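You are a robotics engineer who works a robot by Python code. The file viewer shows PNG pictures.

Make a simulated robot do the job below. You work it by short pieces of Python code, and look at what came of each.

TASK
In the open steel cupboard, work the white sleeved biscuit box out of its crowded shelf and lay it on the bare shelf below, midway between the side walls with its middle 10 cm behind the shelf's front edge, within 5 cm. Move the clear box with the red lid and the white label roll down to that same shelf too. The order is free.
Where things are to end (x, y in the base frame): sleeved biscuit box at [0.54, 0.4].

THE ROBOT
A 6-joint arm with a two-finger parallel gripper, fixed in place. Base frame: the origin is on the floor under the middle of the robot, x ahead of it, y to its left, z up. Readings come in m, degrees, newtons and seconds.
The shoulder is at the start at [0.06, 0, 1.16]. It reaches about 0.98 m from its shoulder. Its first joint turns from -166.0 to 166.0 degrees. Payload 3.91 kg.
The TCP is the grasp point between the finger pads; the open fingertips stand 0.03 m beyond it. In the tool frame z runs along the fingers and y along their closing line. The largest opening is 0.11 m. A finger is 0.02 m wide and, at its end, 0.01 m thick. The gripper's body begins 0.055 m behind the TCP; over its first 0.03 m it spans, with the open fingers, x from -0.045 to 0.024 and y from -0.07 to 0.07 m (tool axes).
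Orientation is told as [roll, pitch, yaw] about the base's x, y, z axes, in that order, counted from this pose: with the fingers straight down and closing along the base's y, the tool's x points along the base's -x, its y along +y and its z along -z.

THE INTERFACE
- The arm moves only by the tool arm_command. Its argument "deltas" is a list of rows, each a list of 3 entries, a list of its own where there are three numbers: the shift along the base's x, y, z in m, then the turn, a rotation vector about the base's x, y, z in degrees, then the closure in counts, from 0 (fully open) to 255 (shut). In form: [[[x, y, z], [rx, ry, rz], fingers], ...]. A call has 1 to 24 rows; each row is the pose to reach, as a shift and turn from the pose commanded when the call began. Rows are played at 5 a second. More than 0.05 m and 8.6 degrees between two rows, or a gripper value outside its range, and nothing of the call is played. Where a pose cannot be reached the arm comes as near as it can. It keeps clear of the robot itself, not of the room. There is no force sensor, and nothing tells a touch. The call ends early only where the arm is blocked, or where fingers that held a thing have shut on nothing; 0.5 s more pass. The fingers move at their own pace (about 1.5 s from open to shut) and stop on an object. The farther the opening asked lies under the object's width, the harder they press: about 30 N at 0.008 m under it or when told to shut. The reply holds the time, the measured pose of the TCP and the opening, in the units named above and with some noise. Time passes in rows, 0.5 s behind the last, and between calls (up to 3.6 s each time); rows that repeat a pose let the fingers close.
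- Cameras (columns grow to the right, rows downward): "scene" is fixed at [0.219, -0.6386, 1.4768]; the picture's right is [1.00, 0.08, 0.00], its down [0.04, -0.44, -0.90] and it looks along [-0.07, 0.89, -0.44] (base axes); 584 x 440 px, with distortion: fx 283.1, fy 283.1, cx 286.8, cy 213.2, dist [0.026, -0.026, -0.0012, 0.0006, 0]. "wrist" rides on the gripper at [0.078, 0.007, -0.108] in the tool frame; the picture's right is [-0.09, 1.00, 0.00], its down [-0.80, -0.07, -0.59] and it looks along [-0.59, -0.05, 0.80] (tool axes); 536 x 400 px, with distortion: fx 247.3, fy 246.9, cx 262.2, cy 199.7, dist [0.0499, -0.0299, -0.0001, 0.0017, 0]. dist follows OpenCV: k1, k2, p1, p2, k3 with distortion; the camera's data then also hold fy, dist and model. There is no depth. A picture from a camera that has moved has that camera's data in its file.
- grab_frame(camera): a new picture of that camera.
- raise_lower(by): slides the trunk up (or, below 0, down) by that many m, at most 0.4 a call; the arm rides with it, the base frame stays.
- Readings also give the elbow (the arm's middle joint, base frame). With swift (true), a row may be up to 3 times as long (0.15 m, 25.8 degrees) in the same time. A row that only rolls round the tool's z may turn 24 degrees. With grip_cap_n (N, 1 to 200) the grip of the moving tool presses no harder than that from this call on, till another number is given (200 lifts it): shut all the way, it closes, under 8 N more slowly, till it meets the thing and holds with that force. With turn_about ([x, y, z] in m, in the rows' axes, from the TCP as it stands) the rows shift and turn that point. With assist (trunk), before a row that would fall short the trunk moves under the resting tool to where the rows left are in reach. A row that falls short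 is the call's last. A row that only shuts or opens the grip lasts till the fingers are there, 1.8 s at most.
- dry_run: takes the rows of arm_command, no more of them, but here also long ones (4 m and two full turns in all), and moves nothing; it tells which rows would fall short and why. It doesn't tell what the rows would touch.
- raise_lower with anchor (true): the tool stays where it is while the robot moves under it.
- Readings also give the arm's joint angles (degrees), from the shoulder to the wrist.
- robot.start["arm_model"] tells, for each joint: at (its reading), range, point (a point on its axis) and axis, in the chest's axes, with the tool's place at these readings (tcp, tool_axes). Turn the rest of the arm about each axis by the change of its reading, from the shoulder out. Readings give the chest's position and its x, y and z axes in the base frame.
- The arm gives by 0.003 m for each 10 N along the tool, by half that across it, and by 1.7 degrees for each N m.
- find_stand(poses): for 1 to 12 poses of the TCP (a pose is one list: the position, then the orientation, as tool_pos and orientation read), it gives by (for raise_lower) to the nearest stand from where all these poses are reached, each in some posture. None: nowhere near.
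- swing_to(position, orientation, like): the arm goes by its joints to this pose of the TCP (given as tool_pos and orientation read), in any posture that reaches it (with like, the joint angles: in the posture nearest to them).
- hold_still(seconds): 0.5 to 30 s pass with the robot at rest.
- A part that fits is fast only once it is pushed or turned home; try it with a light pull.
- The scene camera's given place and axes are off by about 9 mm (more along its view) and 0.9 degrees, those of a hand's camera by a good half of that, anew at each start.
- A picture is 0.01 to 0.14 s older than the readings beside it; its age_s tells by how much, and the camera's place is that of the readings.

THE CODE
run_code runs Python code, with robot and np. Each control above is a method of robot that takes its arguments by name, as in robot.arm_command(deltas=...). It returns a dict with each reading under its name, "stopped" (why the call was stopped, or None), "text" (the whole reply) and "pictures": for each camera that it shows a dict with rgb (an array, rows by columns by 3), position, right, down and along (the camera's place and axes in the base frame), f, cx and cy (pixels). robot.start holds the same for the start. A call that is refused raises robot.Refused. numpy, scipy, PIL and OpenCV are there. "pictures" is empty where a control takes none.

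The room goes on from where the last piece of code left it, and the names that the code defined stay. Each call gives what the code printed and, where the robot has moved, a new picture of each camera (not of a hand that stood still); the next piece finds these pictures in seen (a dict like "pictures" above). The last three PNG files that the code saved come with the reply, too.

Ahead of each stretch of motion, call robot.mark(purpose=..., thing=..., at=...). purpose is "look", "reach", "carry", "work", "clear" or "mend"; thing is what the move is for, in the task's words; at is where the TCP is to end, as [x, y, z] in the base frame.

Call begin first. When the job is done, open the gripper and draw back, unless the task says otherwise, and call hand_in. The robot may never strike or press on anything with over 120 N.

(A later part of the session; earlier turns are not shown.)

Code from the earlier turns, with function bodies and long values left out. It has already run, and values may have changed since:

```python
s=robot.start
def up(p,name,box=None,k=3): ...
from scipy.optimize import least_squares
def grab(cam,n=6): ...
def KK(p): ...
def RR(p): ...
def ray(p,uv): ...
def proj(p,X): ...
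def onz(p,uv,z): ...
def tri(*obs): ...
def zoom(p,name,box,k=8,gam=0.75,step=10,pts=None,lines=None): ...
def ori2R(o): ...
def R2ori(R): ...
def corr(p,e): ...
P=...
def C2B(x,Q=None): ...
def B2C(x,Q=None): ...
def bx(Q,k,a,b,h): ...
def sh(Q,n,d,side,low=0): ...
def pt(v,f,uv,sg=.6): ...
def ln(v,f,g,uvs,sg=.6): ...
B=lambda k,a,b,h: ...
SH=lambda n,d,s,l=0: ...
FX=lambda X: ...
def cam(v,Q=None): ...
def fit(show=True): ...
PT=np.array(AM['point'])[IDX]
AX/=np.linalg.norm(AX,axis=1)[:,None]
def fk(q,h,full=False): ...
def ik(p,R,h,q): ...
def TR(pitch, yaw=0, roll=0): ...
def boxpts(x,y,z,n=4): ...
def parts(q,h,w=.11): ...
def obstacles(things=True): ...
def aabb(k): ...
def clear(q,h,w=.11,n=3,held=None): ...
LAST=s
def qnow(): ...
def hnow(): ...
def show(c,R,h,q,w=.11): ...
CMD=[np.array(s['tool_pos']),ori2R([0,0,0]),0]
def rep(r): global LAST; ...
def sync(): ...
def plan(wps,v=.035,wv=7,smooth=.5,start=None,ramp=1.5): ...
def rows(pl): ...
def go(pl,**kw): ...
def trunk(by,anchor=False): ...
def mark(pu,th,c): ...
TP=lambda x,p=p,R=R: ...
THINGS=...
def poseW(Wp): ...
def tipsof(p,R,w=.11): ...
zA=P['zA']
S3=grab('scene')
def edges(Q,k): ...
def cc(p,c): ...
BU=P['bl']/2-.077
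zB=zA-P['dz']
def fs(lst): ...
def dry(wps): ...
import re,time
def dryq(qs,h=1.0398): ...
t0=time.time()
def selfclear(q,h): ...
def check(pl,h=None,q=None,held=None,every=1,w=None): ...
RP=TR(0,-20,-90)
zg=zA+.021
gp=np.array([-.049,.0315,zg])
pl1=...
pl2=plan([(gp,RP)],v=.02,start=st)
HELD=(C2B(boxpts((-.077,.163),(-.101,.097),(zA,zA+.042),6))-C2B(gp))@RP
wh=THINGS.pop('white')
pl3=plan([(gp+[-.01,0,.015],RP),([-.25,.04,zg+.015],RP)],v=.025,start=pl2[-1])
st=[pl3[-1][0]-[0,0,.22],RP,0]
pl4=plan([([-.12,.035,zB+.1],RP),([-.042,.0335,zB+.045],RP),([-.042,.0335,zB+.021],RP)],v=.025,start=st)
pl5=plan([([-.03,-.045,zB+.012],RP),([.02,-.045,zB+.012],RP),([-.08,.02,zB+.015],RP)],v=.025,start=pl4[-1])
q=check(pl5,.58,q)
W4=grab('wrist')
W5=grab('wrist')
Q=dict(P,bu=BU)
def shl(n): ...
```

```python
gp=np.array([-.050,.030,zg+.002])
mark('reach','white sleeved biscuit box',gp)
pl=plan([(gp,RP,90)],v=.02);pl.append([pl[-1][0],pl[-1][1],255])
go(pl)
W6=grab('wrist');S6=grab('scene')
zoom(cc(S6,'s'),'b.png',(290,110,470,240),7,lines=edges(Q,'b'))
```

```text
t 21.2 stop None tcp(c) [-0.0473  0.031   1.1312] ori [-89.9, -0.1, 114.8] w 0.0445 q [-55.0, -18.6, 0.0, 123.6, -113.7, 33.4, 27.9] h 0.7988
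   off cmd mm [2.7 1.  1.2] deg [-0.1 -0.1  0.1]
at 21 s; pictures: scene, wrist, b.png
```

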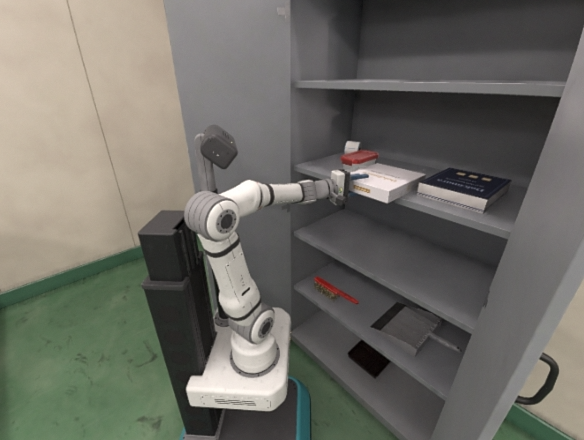

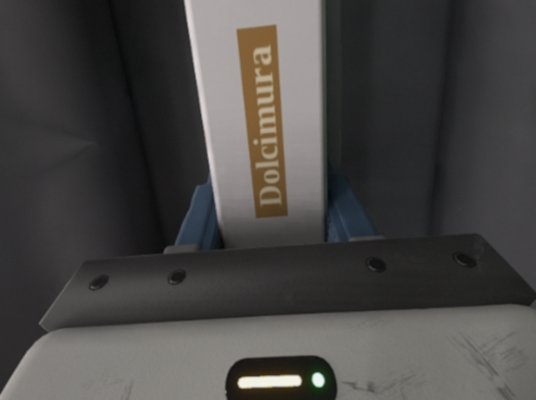

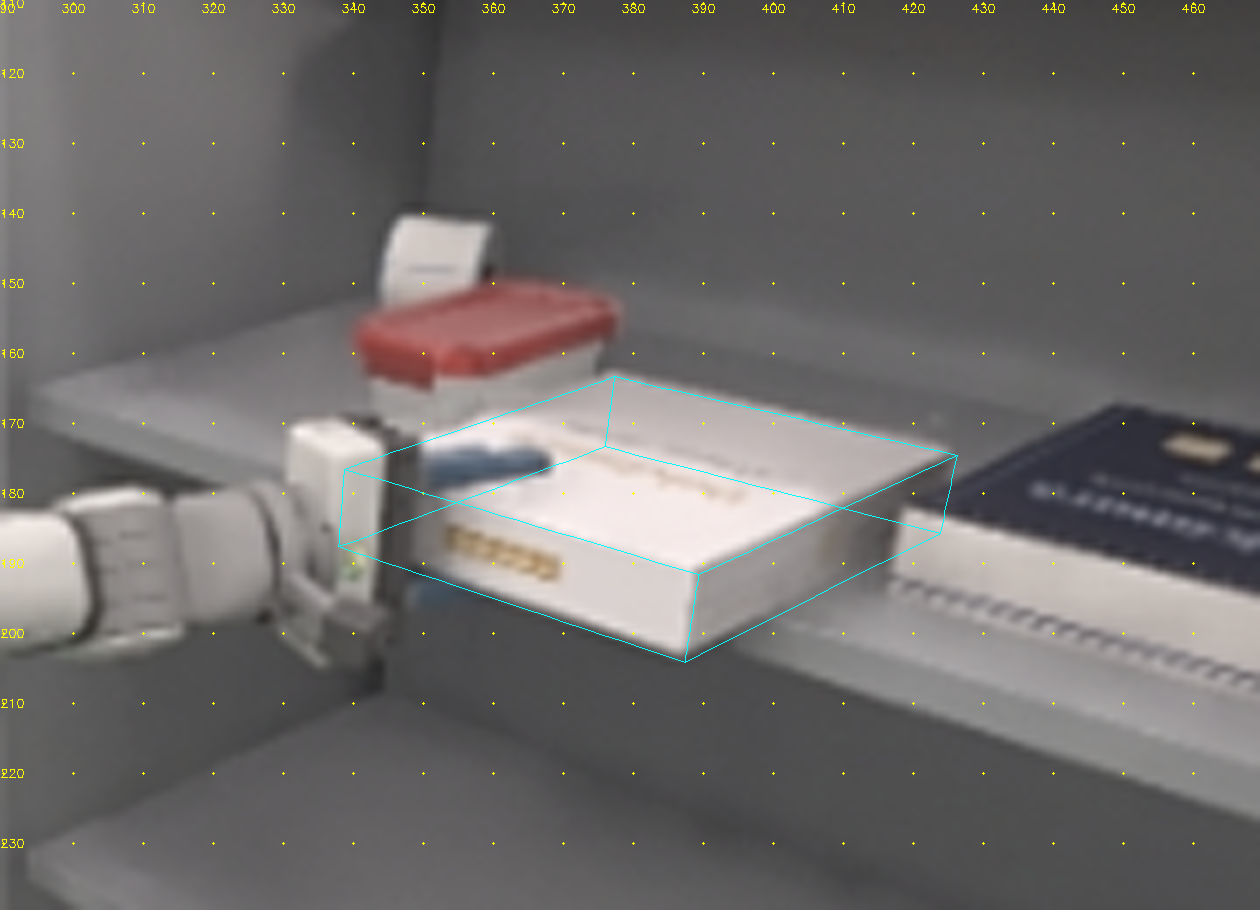

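```python
pg,Rg=poseW(W6);print(B2C(pg))
HE=[((a-pg)@Rg,(b-pg)@Rg) for a,b in edges(dict(Q,zA=zA+.002),'b')]
def heldlines(Wp):
    p,R=poseW(Wp);return [(R@a+p,R@b+p) for a,b in HE]
THINGS.pop('white')
mark('carry','white sleeved biscuit box',[-.045,.033,zB+.023])
go(plan([(gp+[-.012,0,.02],RP,None,.014),([-.16,.034,gp[2]+.022],RP)],v=.025))
W7=grab('wrist');S7=grab('scene')
zoom(cc(S7,'s'),'b.png',(270,110,450,240),7,lines=heldlines(W7))
print(robot.dry_run(deltas=rows(plan([([-.25,.04,gp[2]+.022],RP)],v=.025)))['text'])
```

```text
[-0.0471  0.0302  1.132 ]
t 23.3 stop None tcp(c) [-0.1586  0.0348  1.1532] ori [-89.8, -0.1, 114.8] w 0.0445 q [-63.2, -35.7, 0.0, 130.4, -95.7, 38.7, 7.5] h 0.7988
   off cmd mm [1.4 0.8 1.2] deg [-0.2 -0.1  0.1]
every row is in reach
at 23 s; pictures: scene, wrist, b.png
```

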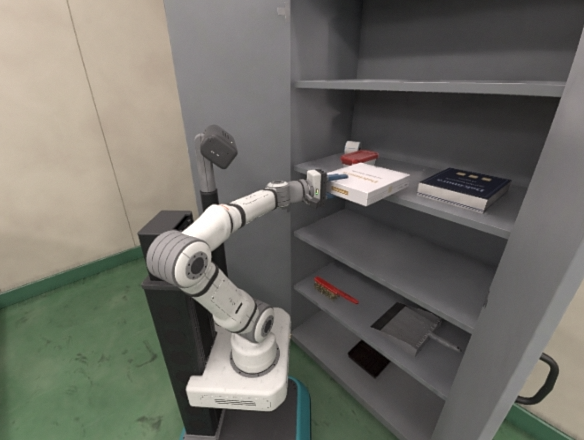

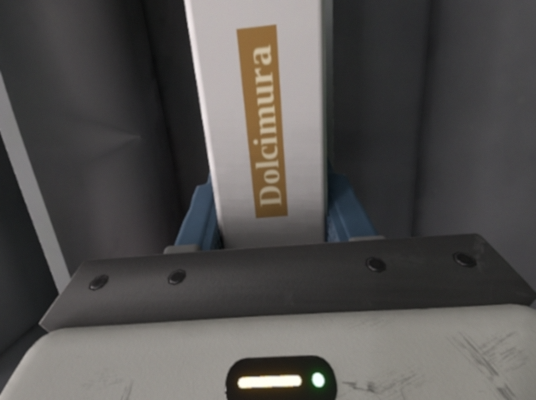

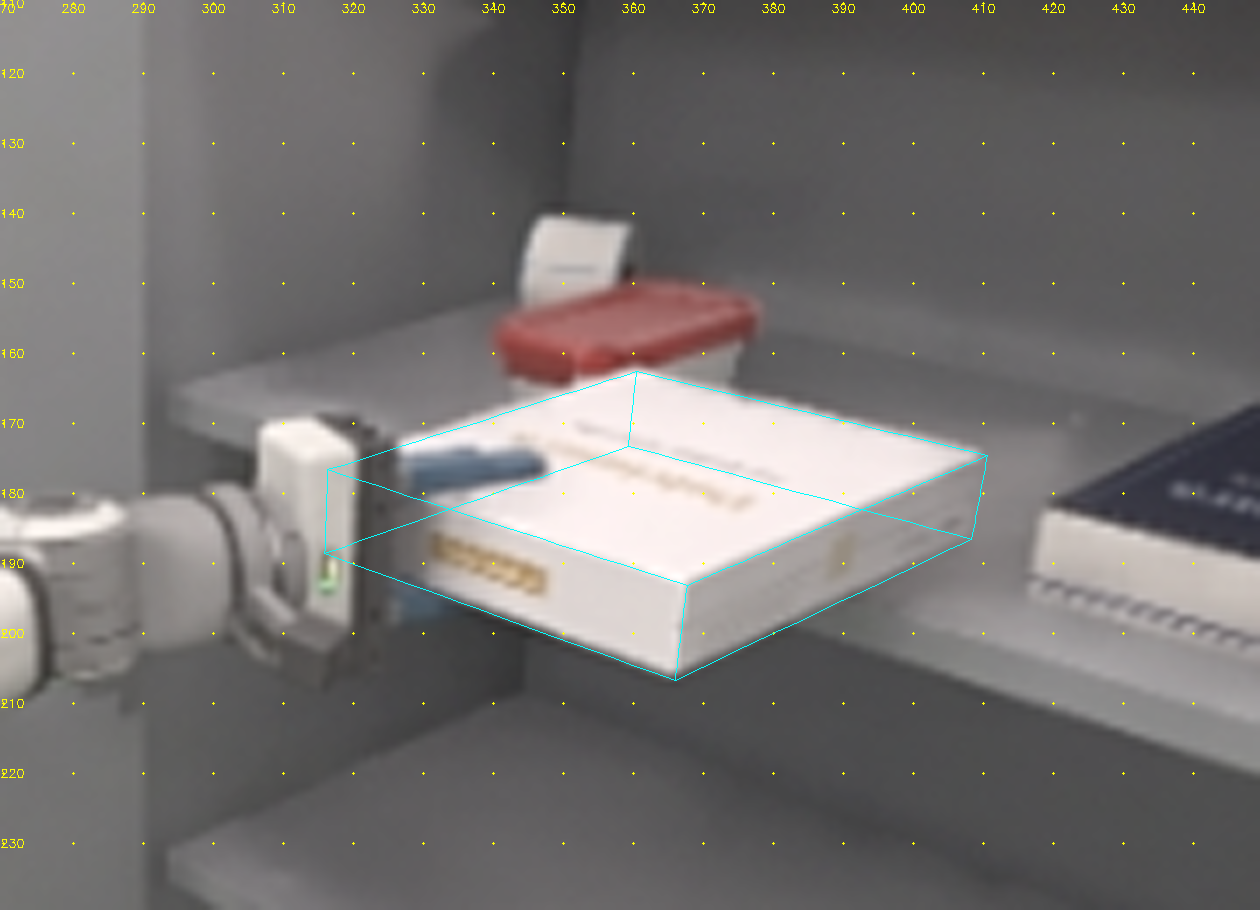

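```python
go(plan([([-.245,.04,gp[2]+.018],RP)],v=.025))
assert B2C(LAST['tool_pos'])[0]<-.235
trunk(-.22)
S8=grab('scene',8)
pl=plan([([-.12,.037,zB+.1],RP),([-.05,.033,zB+.045],RP)],v=.028)
t=robot.dry_run(deltas=rows(pl))['text'];print(t)
assert 'every row' in t and LAST['width']>.04 and hnow()<.59
go(pl)
W9=grab('wrist');S9=grab('scene')
zoom(cc(S9,'s'),'b.png',(270,190,450,320),7,lines=heldlines(W9)+shl(-1))
zoom(cc(W9,'w'),'a.png',(200,0,536,270),4,gam=.6,step=20,lines=shl(-1))
zoom(S8,'c.png',(325,130,395,185),16,step=5)
```

```text
t 24.7 stop None tcp(c) [-0.2417  0.04    1.149 ] ori [-89.9, -0.1, 114.8] w 0.0445 q [-82.0, -48.0, 0.0, 135.5, -88.2, 57.3, -2.9] h 0.7989
   off cmd mm [ 3.3 -0.   1. ] deg [-0.1 -0.1  0.1]
t 27.9 stop None tcp(c) [-0.243   0.04    0.9291] ori [-89.9, -0.1, 114.7] w 0.0445 q [-82.2, -48.0, 0.0, 135.4, -88.2, 57.5, -3.0] h 0.5798
   off cmd mm [ 2.  -0.   0.2] deg [-0.1  0.   0.1]
every row is in reach
t 30.2 stop None tcp(c) [-0.0477  0.0337  0.8077] ori [-89.9, -0.1, 114.7] w 0.0445 q [-55.6, -13.4, 0.0, 136.3, -132.1, 43.8, 51.5] h 0.5798
   off cmd mm [ 2.3  0.7 -0.6] deg [-0.1  0.   0.1]
at 30 s; pictures: scene, wrist, b.png, a.png, c.png
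```

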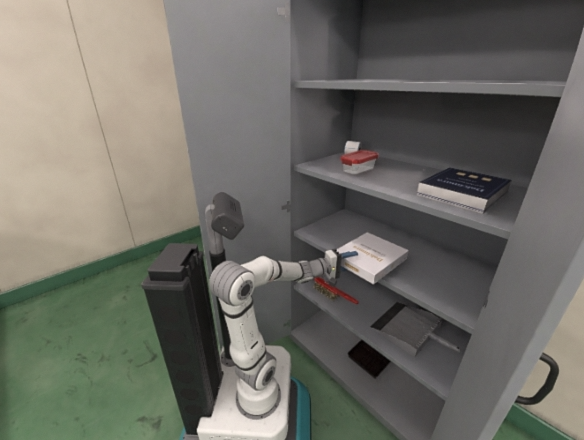

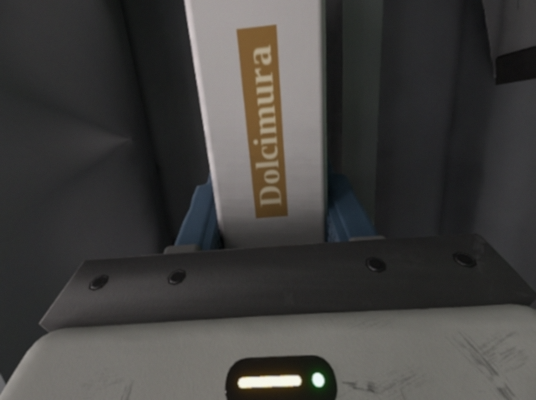

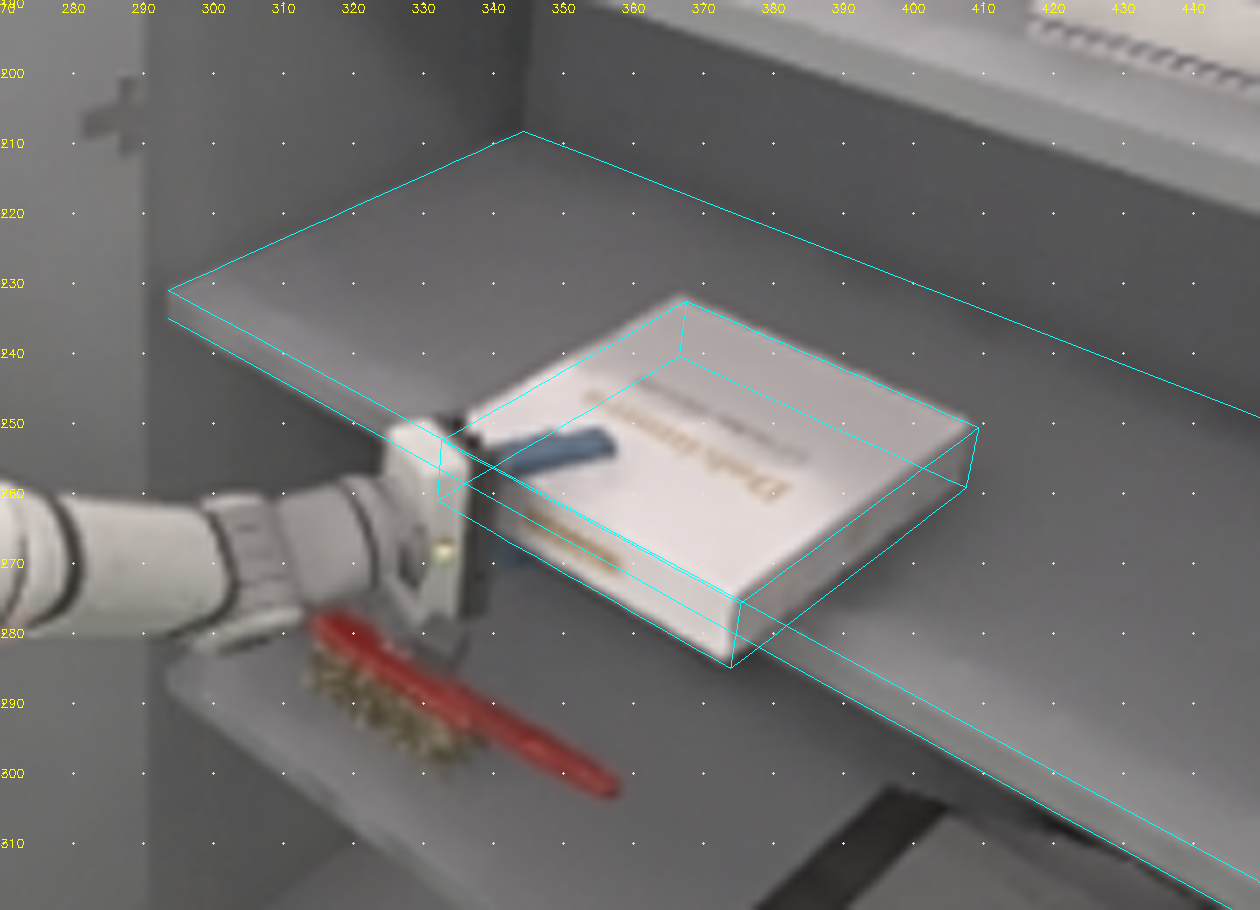

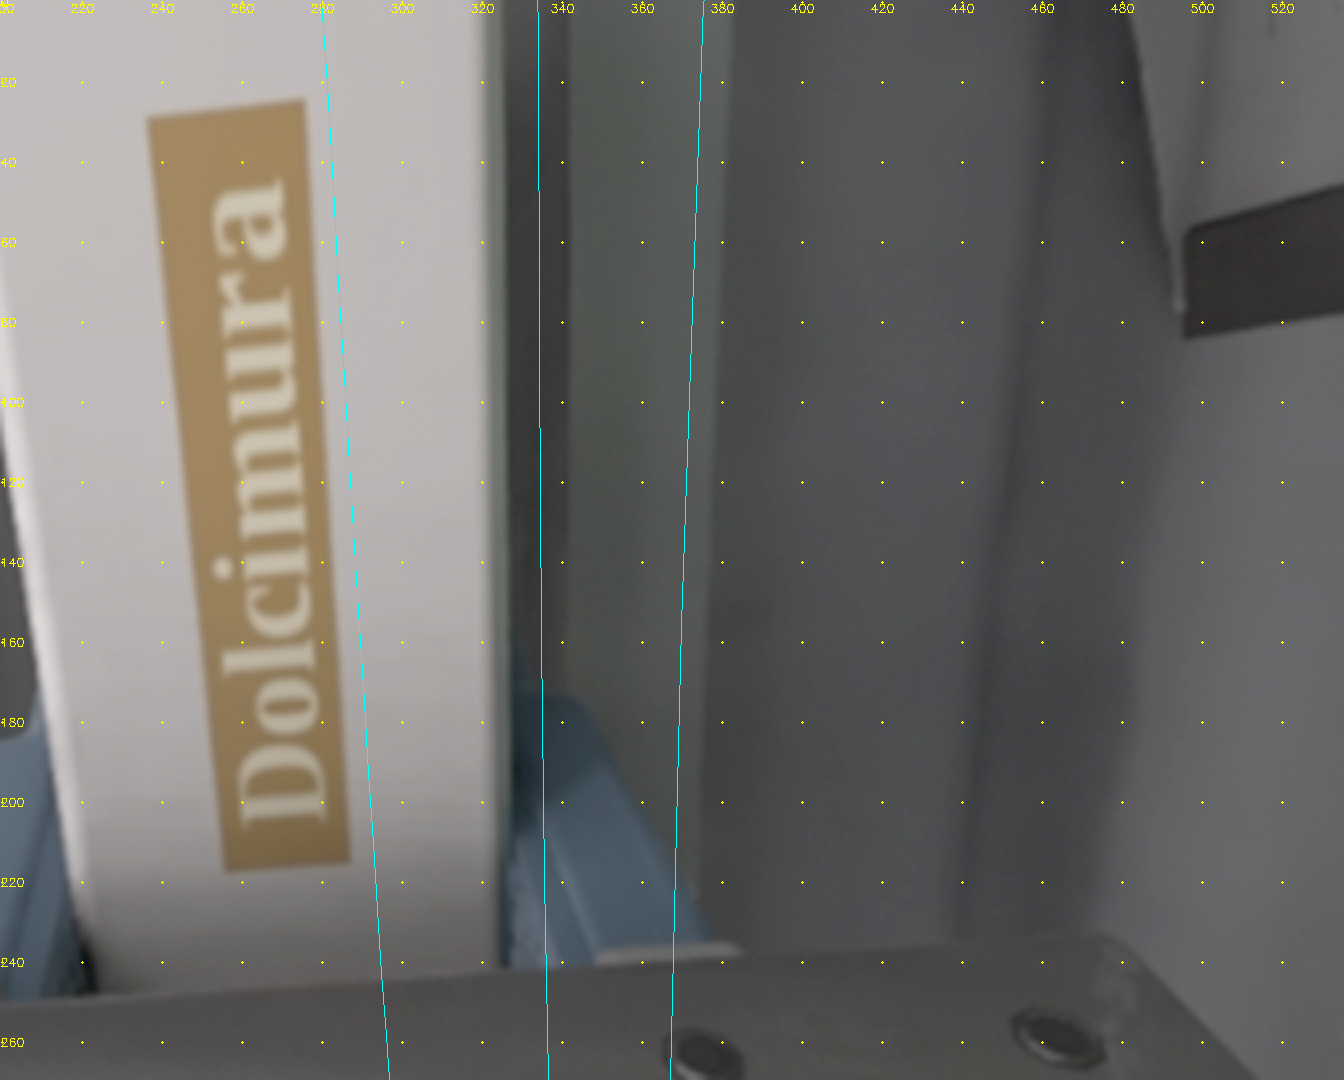

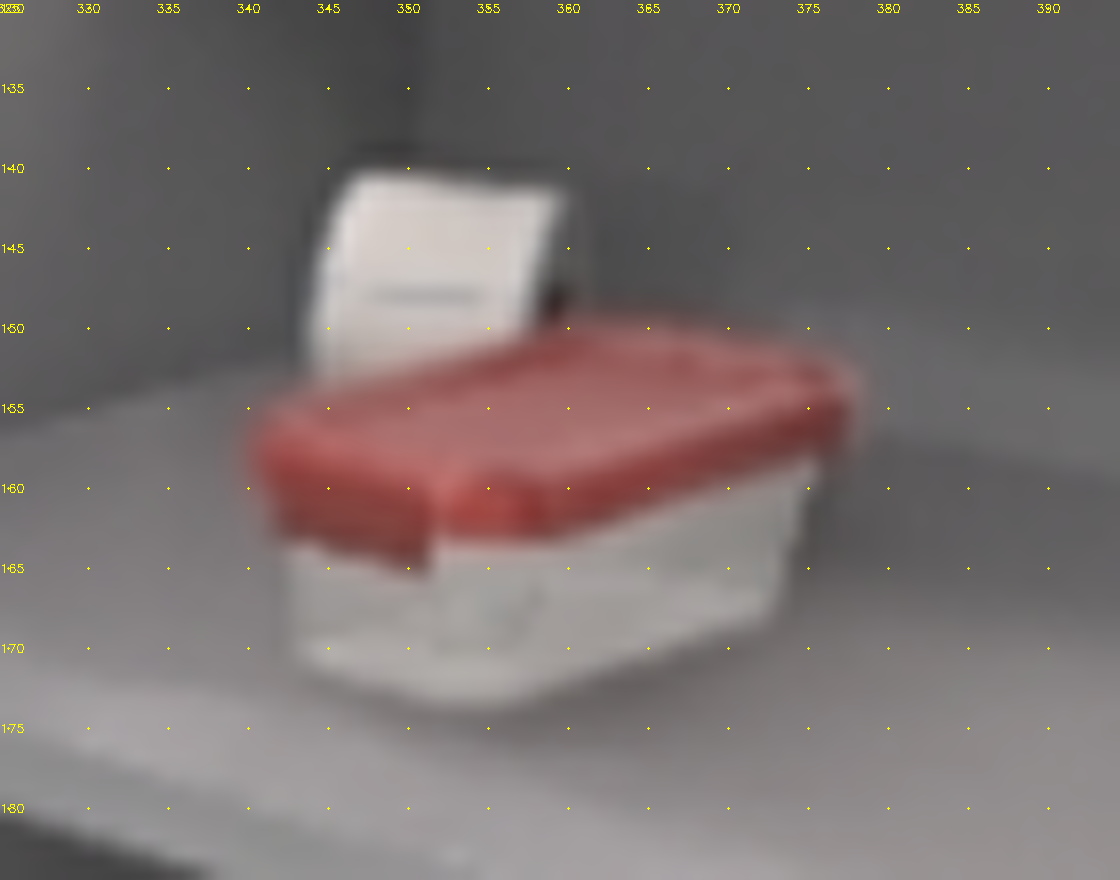

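```python
def onu(p,uv,u):
    o,d=ray(p,uv);a=B2C(o);b=B2C(o+d)-a;return a+b*(u-a[0])/b[0]
def edgex(p,y,x0,x1,sign):
    g=p['rgb'][y-4:y+5,x0:x1+1,1].astype(float).mean(0);d=np.diff(g)*sign;i=d.argmax();j=np.arange(max(i-2,0),min(i+3,len(d)));w=np.maximum(d[j],0);return x0+.5+(j*w).sum()/w.sum()
for nm,Wp,x0,x1,sg in [('W5 low',W5,306,325,-1),('W6 low',W6,333,355,-1),('W7 low',W7,355,390,-1),('W9 top',W9,334,350,1),('W9 low',W9,368,392,-1)]:
    print(nm,B2C(poseW(Wp)[0]),[(round(edgex(Wp,y,x0,x1,sg),1),onu(cc(Wp,'w'),(edgex(Wp,y,x0,x1,sg),y),0)[2].round(4)) for y in (20,60,100,140)])
print(B2C([.54,.4,0]))
zoom(W6,'a.png',(200,0,436,270),4,gam=.5,step=20)
```

```text
W5 low [-0.1325  0.0499  1.1302] [(np.float64(312.8), np.float64(1.0822)), (np.float64(313.9), np.float64(1.0821)), (np.float64(314.9), np.float64(1.0819)), (np.float64(315.6), np.float64(1.0822))]
W6 low [-0.0471  0.0302  1.132 ] [(np.float64(340.3), np.float64(1.083)), (np.float64(341.4), np.float64(1.0823)), (np.float64(341.3), np.float64(1.0822)), (np.float64(341.0), np.float64(1.0824))]
W7 low [-0.1574  0.0348  1.1539] [(np.float64(383.5), np.float64(1.0341)), (np.float64(386.5), np.float64(1.0296)), (np.float64(378.5), np.float64(1.0356)), (np.float64(388.5), np.float64(1.0233))]
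W9 top [-0.0486  0.0322  0.8091] [(np.float64(342.0), np.float64(0.7587)), (np.float64(342.3), np.float64(0.7585)), (np.float64(341.9), np.float64(0.7586)), (np.float64(341.4), np.float64(0.7588))]
W9 low [-0.0486  0.0322  0.8091] [(np.float64(381.9), np.float64(0.7358)), (np.float64(380.1), np.float64(0.7359)), (np.float64(378.4), np.float64(0.7359)), (np.float64(377.0), np.float64(0.7357))]
[ 0.1112 -0.0021  0.    ]
at 30 s; pictures: a.png
```

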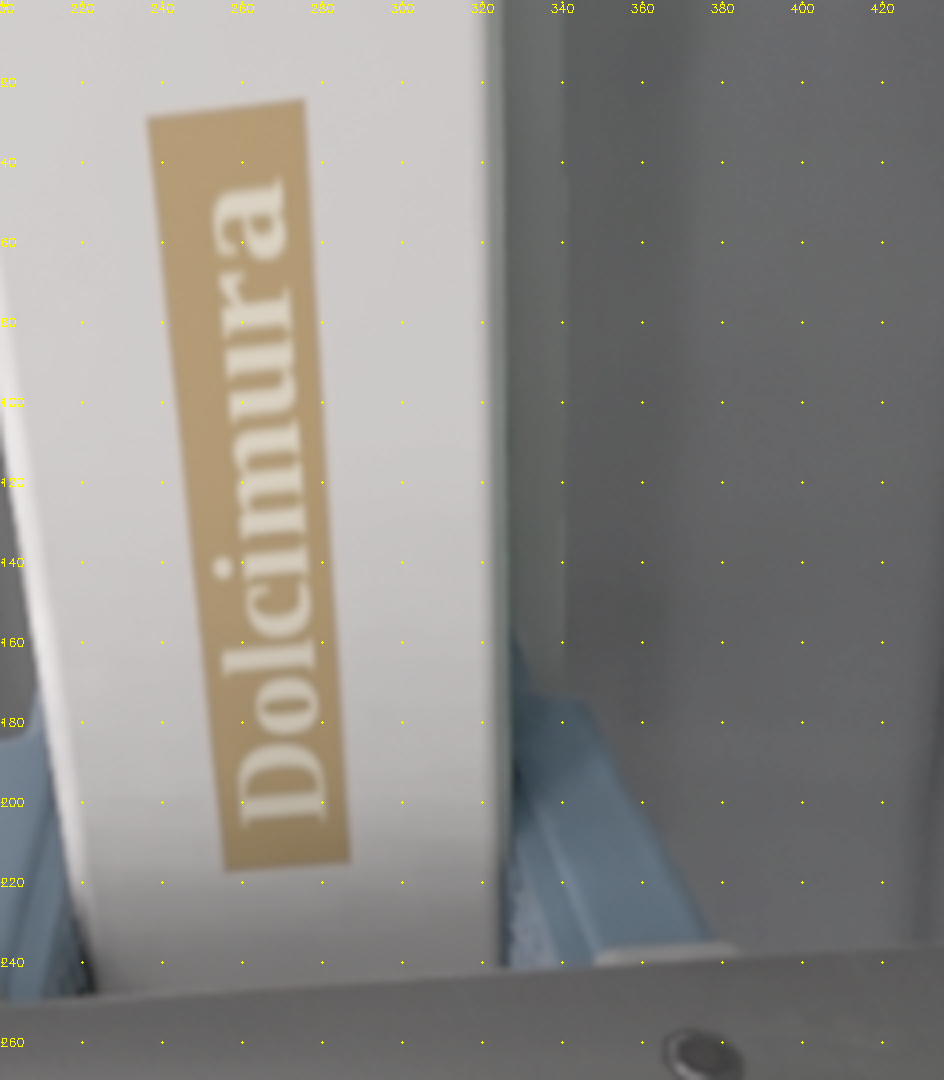

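```python
P['zA']=zA=1.1055;P['dz']=.3465;zB=zA-P['dz']
tg=[-.044,.032,.781]
mark('carry','white sleeved biscuit box',tg)
pl=plan([(tg,RP)],v=.008);go(pl)
W10=grab('wrist',3);print([onu(cc(W10,'w'),(edgex(W10,y,331,355,-1),y),0)[2].round(4) for y in (20,60,100,140)],[edgex(W10,y,331,355,-1) for y in (20,60,100,140)])
go([[CMD[0],CMD[1],0]])
W11=grab('wrist');S11=grab('scene')
Q=dict(P,bu=.048,bv=0.,zA=zB,bh=.0445)
zoom(cc(S11,'s'),'b.png',(270,190,450,320),7,lines=edges(Q,'b'))
zoom(cc(W11,'w'),'a.png',(100,0,436,270),4,gam=.6,step=20,lines=shl(-1)+edges(Q,'b'))
c=cam('S0');o=np.array(s['tool_pos'])
def ony(p,uv,y):
    a,d=ray(p,uv);return a+d*(y-a[1])/d[1]
for nm,uv,y in [('tip',(398.4,122.3),-.062),('blue top',(404,86),-.068),('body bottom R',(415.5,79.5),-.06),('body bottom L',(394,79.5),-.06),('piece bottom',(419.5,77),-.02),('piece top',(422,60),-.02)]: print(nm,ony(c,uv,o[1]+y)-o)
```

```text
t 32.1 stop None tcp(c) [-0.0432  0.0328  0.7806] ori [-90.1, -0.1, 114.8] w 0.0445 q [-55.3, -10.1, 0.0, 138.4, -136.5, 47.5, 57.3] h 0.5798
   off cmd mm [ 0.8  0.8 -0.4] deg [ 0.1 -0.1  0.1]
[np.float64(0.7347), np.float64(0.7349), np.float64(0.7343), np.float64(0.7344)] [np.float64(338.3032786885246), np.float64(338.04237288135596), np.float64(338.93037974683546), np.float64(338.74074074074076)]
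t 33.5 stop None tcp(c) [-0.0432  0.0328  0.7804] ori [-90.1, -0.1, 114.8] w 0.11 q [-55.3, -10.1, 0.0, 138.4, -136.5, 47.6, 57.4] h 0.5798
   off cmd mm [ 0.8  0.8 -0.6] deg [ 0.1 -0.1  0.1]
tip [ 0.0002 -0.062  -0.0299]
blue top [-0.0019 -0.068   0.0424]
body bottom R [ 0.0216 -0.06    0.0539]
body bottom L [-0.0216 -0.06    0.0546]
piece bottom [ 0.0425 -0.02    0.058 ]
piece top [ 0.0416 -0.02    0.0904]
at 34 s; pictures: scene, wrist, b.png, a.png
```

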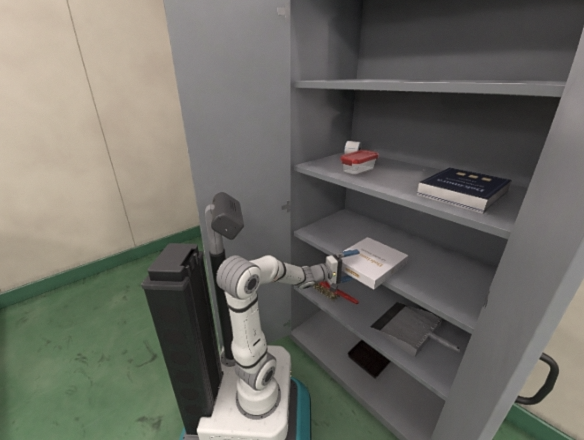

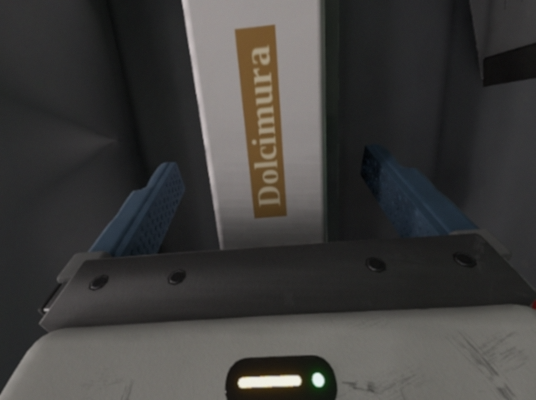

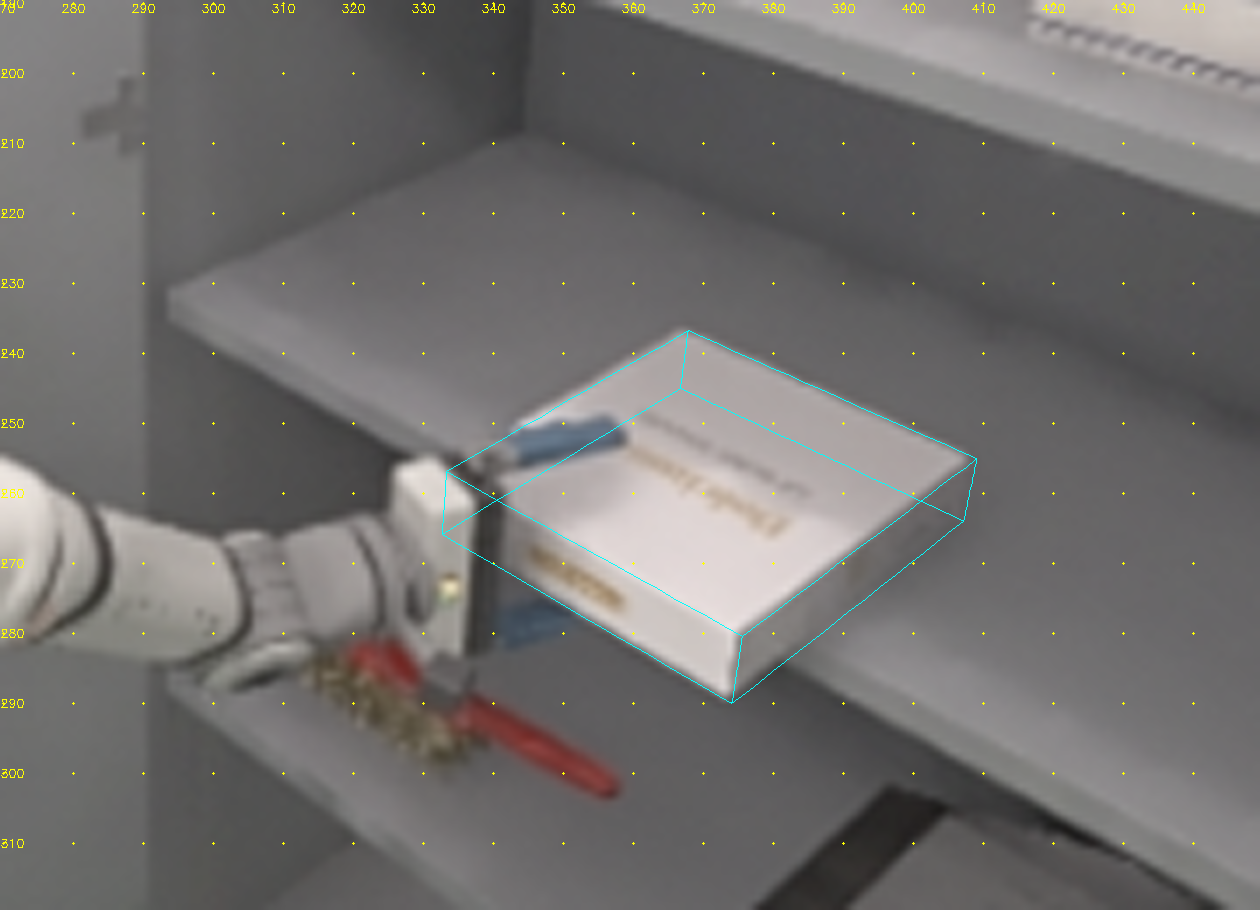

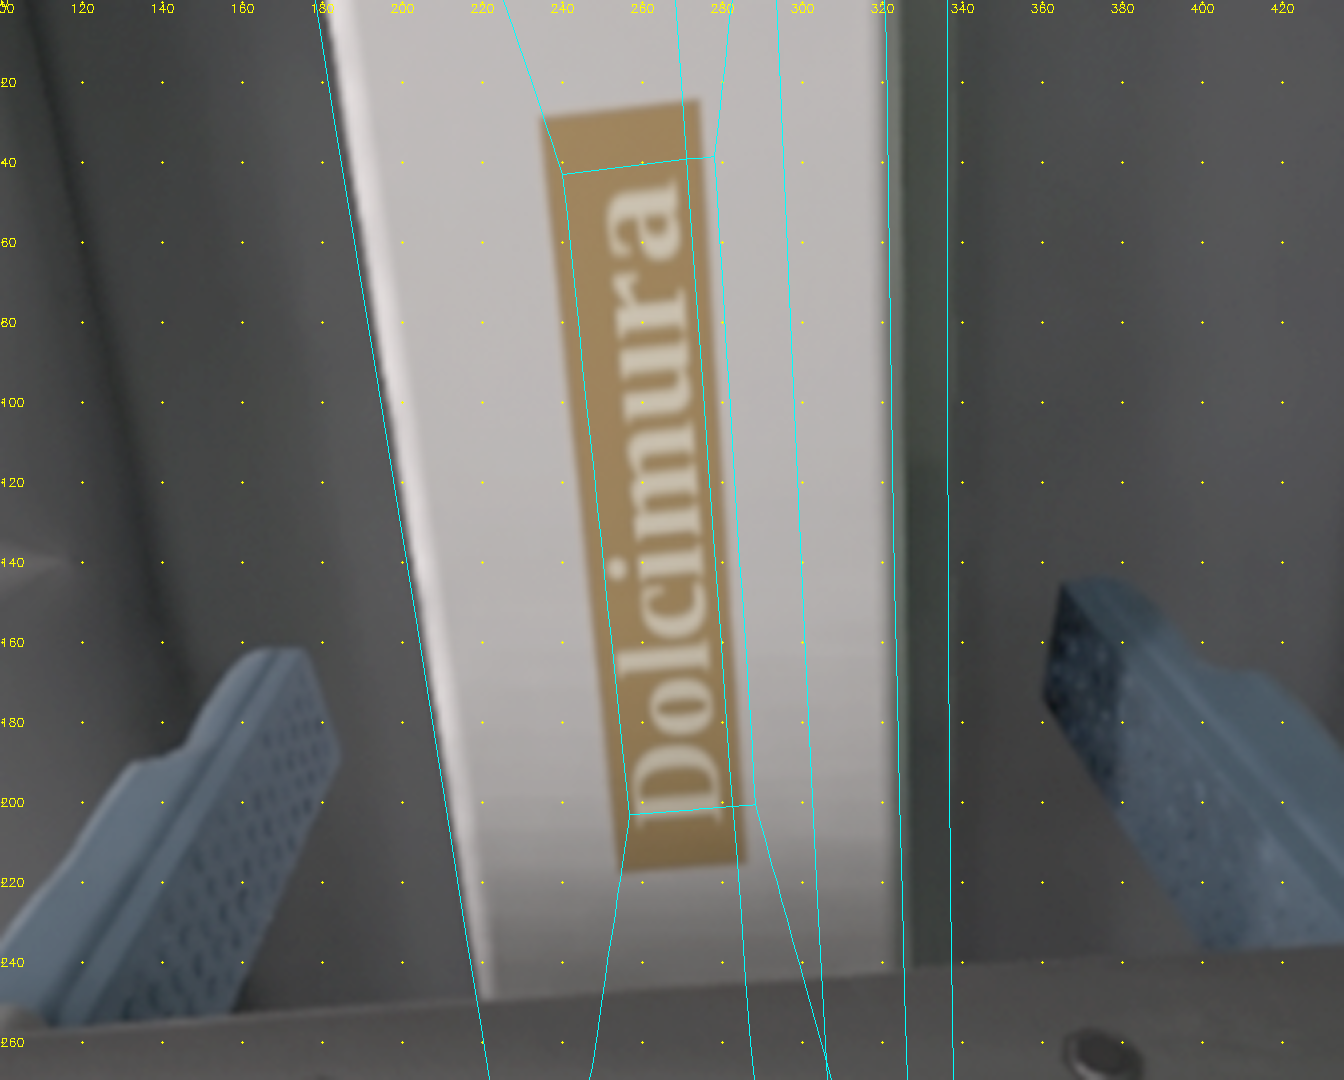

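```python
pl=plan([([-.042,-.05,.771],RP,0,.025),([.021,-.05,.771],RP,0,.012)],smooth=.4);check(pl,every=2)
t=robot.dry_run(deltas=rows(pl))['text'];print(t);assert 'every row' in t
mark('work','white sleeved biscuit box',[.021,-.05,.771])
go(pl)
W12=grab('wrist');S12=grab('scene')
Q=dict(P,bu=.102,bv=0.,zA=zB,bh=.0445)
zoom(cc(S12,'s'),'b.png',(290,190,470,320),7,lines=edges(Q,'b'))
```

```text
0 [-0.044  0.025  0.78 ] 0 [ -54  -10  139 -138   47   59]  self 0.071 fing-shelf-1 0.016 body-shelf-1 0.080 wrist-shelf-1 0.117
2 [-0.043 -0.019  0.775] 0 [ -45  -10  140 -150   43   67]  self 0.068 fing-shelf-1 0.019 body-shelf-1 0.079 wrist-shelf-1 0.116
4 [-0.035 -0.05   0.771] 0 [ -39   -9  139 -159   42   74]  self 0.075 fing-shelf-1 0.020 body-shelf-1 0.072 wrist-shelf-1 0.108
6 [-0.014 -0.05   0.771] 0 [ -39   -5  136 -159   42   74]  self 0.092 fing-shelf-1 0.020 body-shelf-1 0.051 wrist-shelf-1 0.087
8 [ 0.007 -0.05   0.771] 0 [ -39   -3  133 -158   42   73]  self 0.108 fing-shelf-1 0.020 body-shelf-1 0.029 wrist-shelf-1 0.066
10 [ 0.021 -0.05   0.771] 0 [ -39   -1  131 -158   42   73]  self 0.116 body-shelf-1 0.015 fing-shelf-1 0.020 wrist-shelf-1 0.052
every row is in reach
t 36.1 stop None tcp(c) [ 0.0227 -0.0491  0.7696] ori [-90.0, -0.1, 114.8] w 0.11 q [-39.5, -0.2, 0.0, 130.5, -158.0, 42.5, 73.4] h 0.5798
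   off cmd mm [ 1.7  0.9 -1.4] deg [-0.  -0.1  0.1]
at 36 s; pictures: scene, wrist, b.png
```

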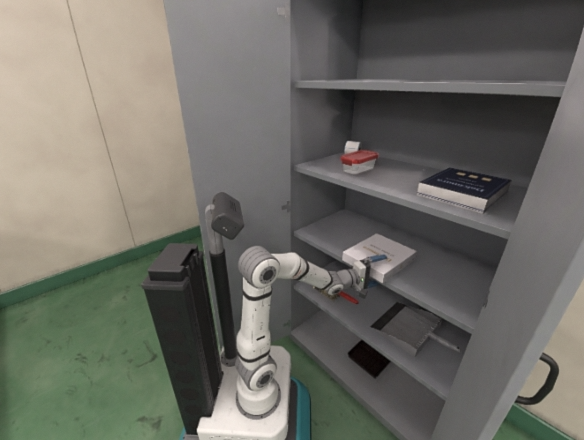

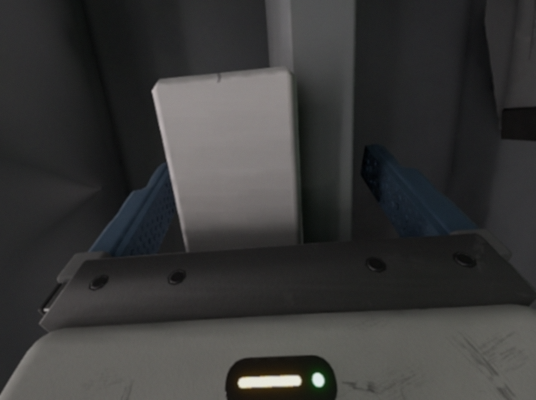

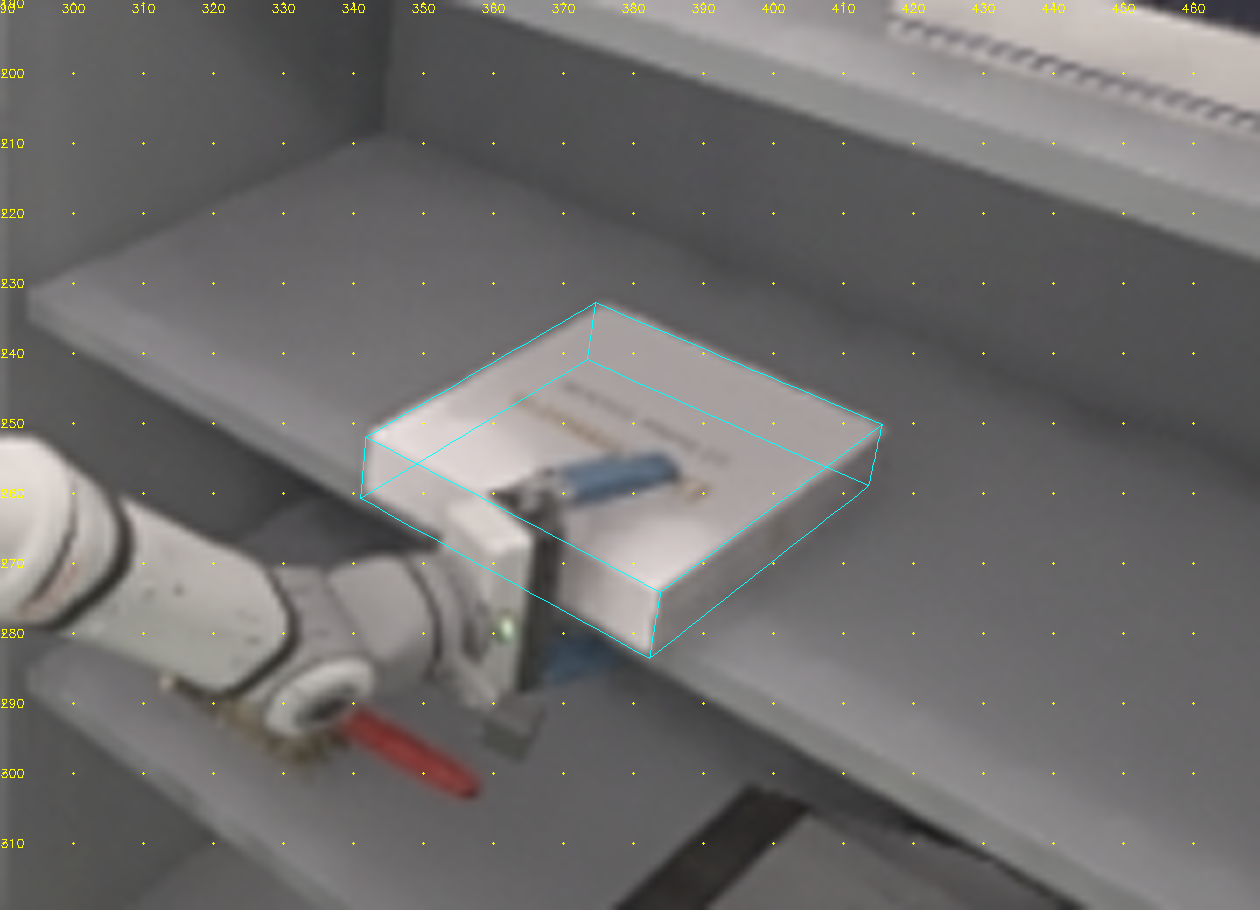

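```python
print(C2B([.102,0,0]))
THINGS['white']=([-.02,-.1,zB],[.222,.1,zB+.045])
pa=plan([([-.075,-.01,.773],RP,0,.025),([-.095,.06,.82],TR(8,-18,-80)),([-.085,.18,.86],TR(55,0,0))],wv=7.8)
q=check(pa);print(robot.dry_run(deltas=rows(pa))['text'])
h=.96
st=[pa[-1][0]+[0,0,h-.58],pa[-1][1],0]
red=THINGS['red']
pb=plan([([.05,.18,zA+.085],TR(55)),([.15,.18,zA+.055],TR(55)),([.14,.18,zA+.075],TR(55)),([-.125,.19,zA+.08],TR(55))],start=st);q=check(pb,h,q,every=2)
st=[pb[-1][0]-[0,0,.33],pb[-1][1],0]
pc=plan([([.14,.19,zB+.075],TR(55)),([.15,.19,zB+.055],TR(55))],start=st);q=check(pc,h-.33,q,every=2)
```

```text
[0.532 0.395 0.   ]
0 [ 0.013 -0.047  0.771] 0 [ -40   -2  132 -157   42   73]  self 0.112 body-white 0.003 fing-shelf-1 0.020 fing-white 0.022
1 [-0.009 -0.037  0.772] 0 [ -41   -5  135 -155   43   71]  self 0.094 fing-shelf-1 0.019 fing-white 0.023 body-white 0.025
2 [-0.032 -0.028  0.772] 0 [ -43   -8  138 -153   43   70]  self 0.077 fing-shelf-1 0.019 fing-white 0.023 body-white 0.048
3 [-0.054 -0.018  0.773] 0 [ -45  -12  141 -150   44   67]  self 0.06 fing-white 0.024 fing-shelf-1 0.029 body-white 0.071
4 [-0.073 -0.004  0.778] 0 [ -48  -16  143 -144   42   63]  self 0.044 fing-white 0.036 fing-shelf-1 0.044 body-white 0.090
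5 [-0.084  0.02   0.793] 0 [ -54  -19  141 -131   39   55]  self 0.036 fing-white 0.040 fing-shelf-1 0.054 body-white 0.101
6 [-0.091  0.047  0.811] 0 [ -60  -22  138 -116   37   44]  self 0.042 fing-white 0.043 fing-shelf-1 0.063 body-white 0.110
7 [-0.094  0.066  0.822] 0 [ -64  -22  134 -101   39   36]  self 0.051 fing-white 0.048 fing-shelf-1 0.068 body-white 0.117
8 [-0.094  0.077  0.826] 0 [-67 -21 131 -89  41  31]  self 0.056 fing-white 0.049 fing-shelf-1 0.070 body-white 0.120
9 [-0.093  0.088  0.829] 0 [-69 -20 127 -78  43  28]  self 0.06 fing-white 0.051 fing-shelf-1 0.071 body-white 0.124
10 [-0.092  0.099  0.833] 0 [-70 -19 123 -69  45  25]  self 0.063 fing-white 0.058 fing-shelf-1 0.073 body-white 0.128
11 [-0.091  0.11   0.837] 0 [-71 -18 119 -60  47  24]  self 0.065 fing-white 0.067 fing-shelf-1 0.074 body-white 0.133
12 [-0.09   0.121  0.84 ] 0 [-71 -17 115 -52  50  23]  self 0.067 fing-white 0.065 fing-shelf-1 0.077 body-white 0.138
13 [-0.089  0.132  0.844] 0 [-71 -15 112 -44  52  23]  self 0.069 fing-white 0.063 fing-shelf-1 0.079 body-white 0.140
14 [-0.088  0.143  0.848] 0 [-70 -14 108 -37  54  23]  self 0.071 fing-white 0.061 fing-shelf-1 0.083 body-white 0.142
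15 [-0.087  0.154  0.851] 0 [-70 -13 105 -30  56  24]  self 0.074 fing-white 0.058 fing-shelf-1 0.088 body-white 0.144
16 [-0.086  0.165  0.855] 0 [-69 -12 102 -23  58  25]  self 0.076 fing-white 0.057 fing-shelf-1 0.093 body-white 0.143
17 [-0.085  0.176  0.859] 0 [-68 -11 100 -17  59  26]  self 0.078 fing-white 0.056 fing-shelf-1 0.099 body-white 0.140
18 [-0.085  0.18   0.86 ] 0 [-67 -10  99 -15  60  26]  self 0.079 fing-white 0.056 fing-shelf-1 0.102 body-white 0.139
every row is in reach
0 [-0.074  0.18   1.236] 0 [-67  -9  98 -15  59  26]  self 0.11 fing-shelf0 0.120 fing-red 0.122 wrist-shelf1 0.122
2 [-0.01   0.18   1.213] 0 [-63  -1  93 -13  54  23]  self 0.105 fing-red 0.053 fing-shelf0 0.077 wrist-shelf1 0.083
4 [0.054 0.18  1.19 ] 0 [-61   8  87 -12  52  20]  self 0.11 fing-red 0.005 fore-shelf1 0.045 wrist-shelf1 0.045
6 [0.119 0.18  1.17 ] 0 [-59  18  77 -10  52  18]  self 0.116 fing-red 0.005 body-red 0.026 fing-shelf0 0.034
8 [0.124 0.181 1.179] 0 [-59  18  74 -10  53  18]  self 0.116 fing-red 0.006 fore-shelf1 0.032 wrist-shelf1 0.032
10 [0.057 0.183 1.182] 0 [-61   9  87 -12  51  21]  self 0.11 fing-red 0.007 fing-shelf0 0.046 fore-shelf1 0.049
12 [-0.011  0.186  1.183] 0 [-64  -1  98 -14  50  25]  self 0.105 fing-shelf0 0.048 fing-red 0.051 fore-shelf1 0.100
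14 [-0.079  0.188  1.185] 0 [-68 -10 107 -17  51  30]  self 0.109 fing-shelf0 0.081 fing-red 0.119 wrist-shelf1 0.155
16 [-0.125  0.19   1.186] 0 [-72 -15 112 -19  53  35]  self 0.102 fing-shelf0 0.117 body-Ld 0.159 fing-Ld 0.163
0 [-0.114  0.19   0.855] 0 [-71 -14 111 -19  53  34]  self 0.073 fing-white 0.079 fing-shelf-1 0.117 body-white 0.152
2 [-0.048  0.19   0.849] 0 [-67  -5 103 -16  50  29]  self 0.093 fing-white 0.033 fing-shelf-1 0.071 body-white 0.110
4 [0.019 0.19  0.844] 0 [-63   4  94 -14  49  25]  self 0.103 fing-white 0.026 fing-shelf-1 0.055 fore-shelf0 0.071
6 [0.085 0.19  0.838] 0 [-61  13  84 -12  50  21]  self 0.116 fing-white 0.024 fore-shelf0 0.033 wrist-shelf0 0.033
8 [0.144 0.19  0.822] 0 [-59  22  74 -11  51  19]  self 0.116 fing-white 0.024 fing-shelf-1 0.033 fore-shelf0 0.040
9 [0.15  0.19  0.814] 0 [-59  23  74 -11  50  19]  self 0.116 fing-white 0.024 fing-shelf-1 0.025 body-white 0.046
at 36 s; pictures: scene, wrist
```

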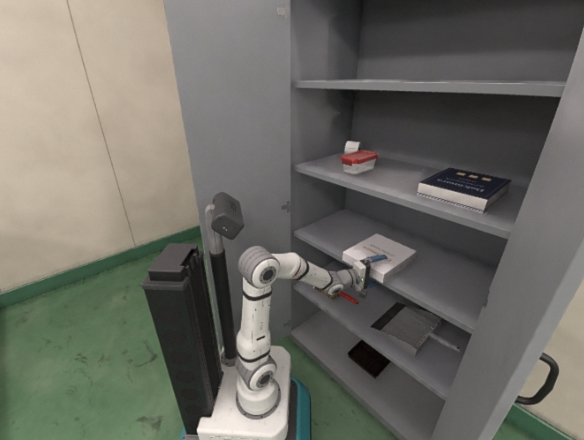

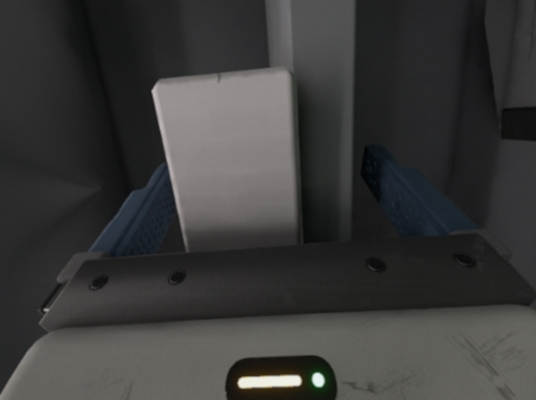

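```python
mark('clear','white sleeved biscuit box',[-.085,.18,.86])
go(pa)
mark('reach','clear box with the red lid',[.15,.18,zA+.052])
trunk(.36)
W13=grab('wrist');S13=grab('scene')
zoom(cc(W13,'w'),'a.png',(160,90,400,250),6,lines=shl(0))
zoom(cc(S13,'s'),'b.png',(290,190,470,320),7,lines=edges(Q,'b'))
```

```text
t 40.4 stop None tcp(c) [-0.0823  0.1792  0.8586] ori [-0.1, -35.0, 44.8] w 0.11 q [-67.2, -10.0, 0.0, 98.5, -14.8, 59.3, 26.3] h 0.5798
   off cmd mm [ 2.7 -0.8 -1.4] deg [ 0.1 -0.  -0.1]
t 45.0 stop None tcp(c) [-0.0825  0.1794  1.219 ] ori [-0.2, -35.1, 45.0] w 0.11 q [-67.1, -10.1, 0.0, 98.7, -14.8, 59.2, 26.2] h 0.9384
   off cmd mm [ 2.5 -0.6  0.4] deg [ 0.  -0.1 -0.2]
at 45 s; pictures: scene, wrist, a.png, b.png
```

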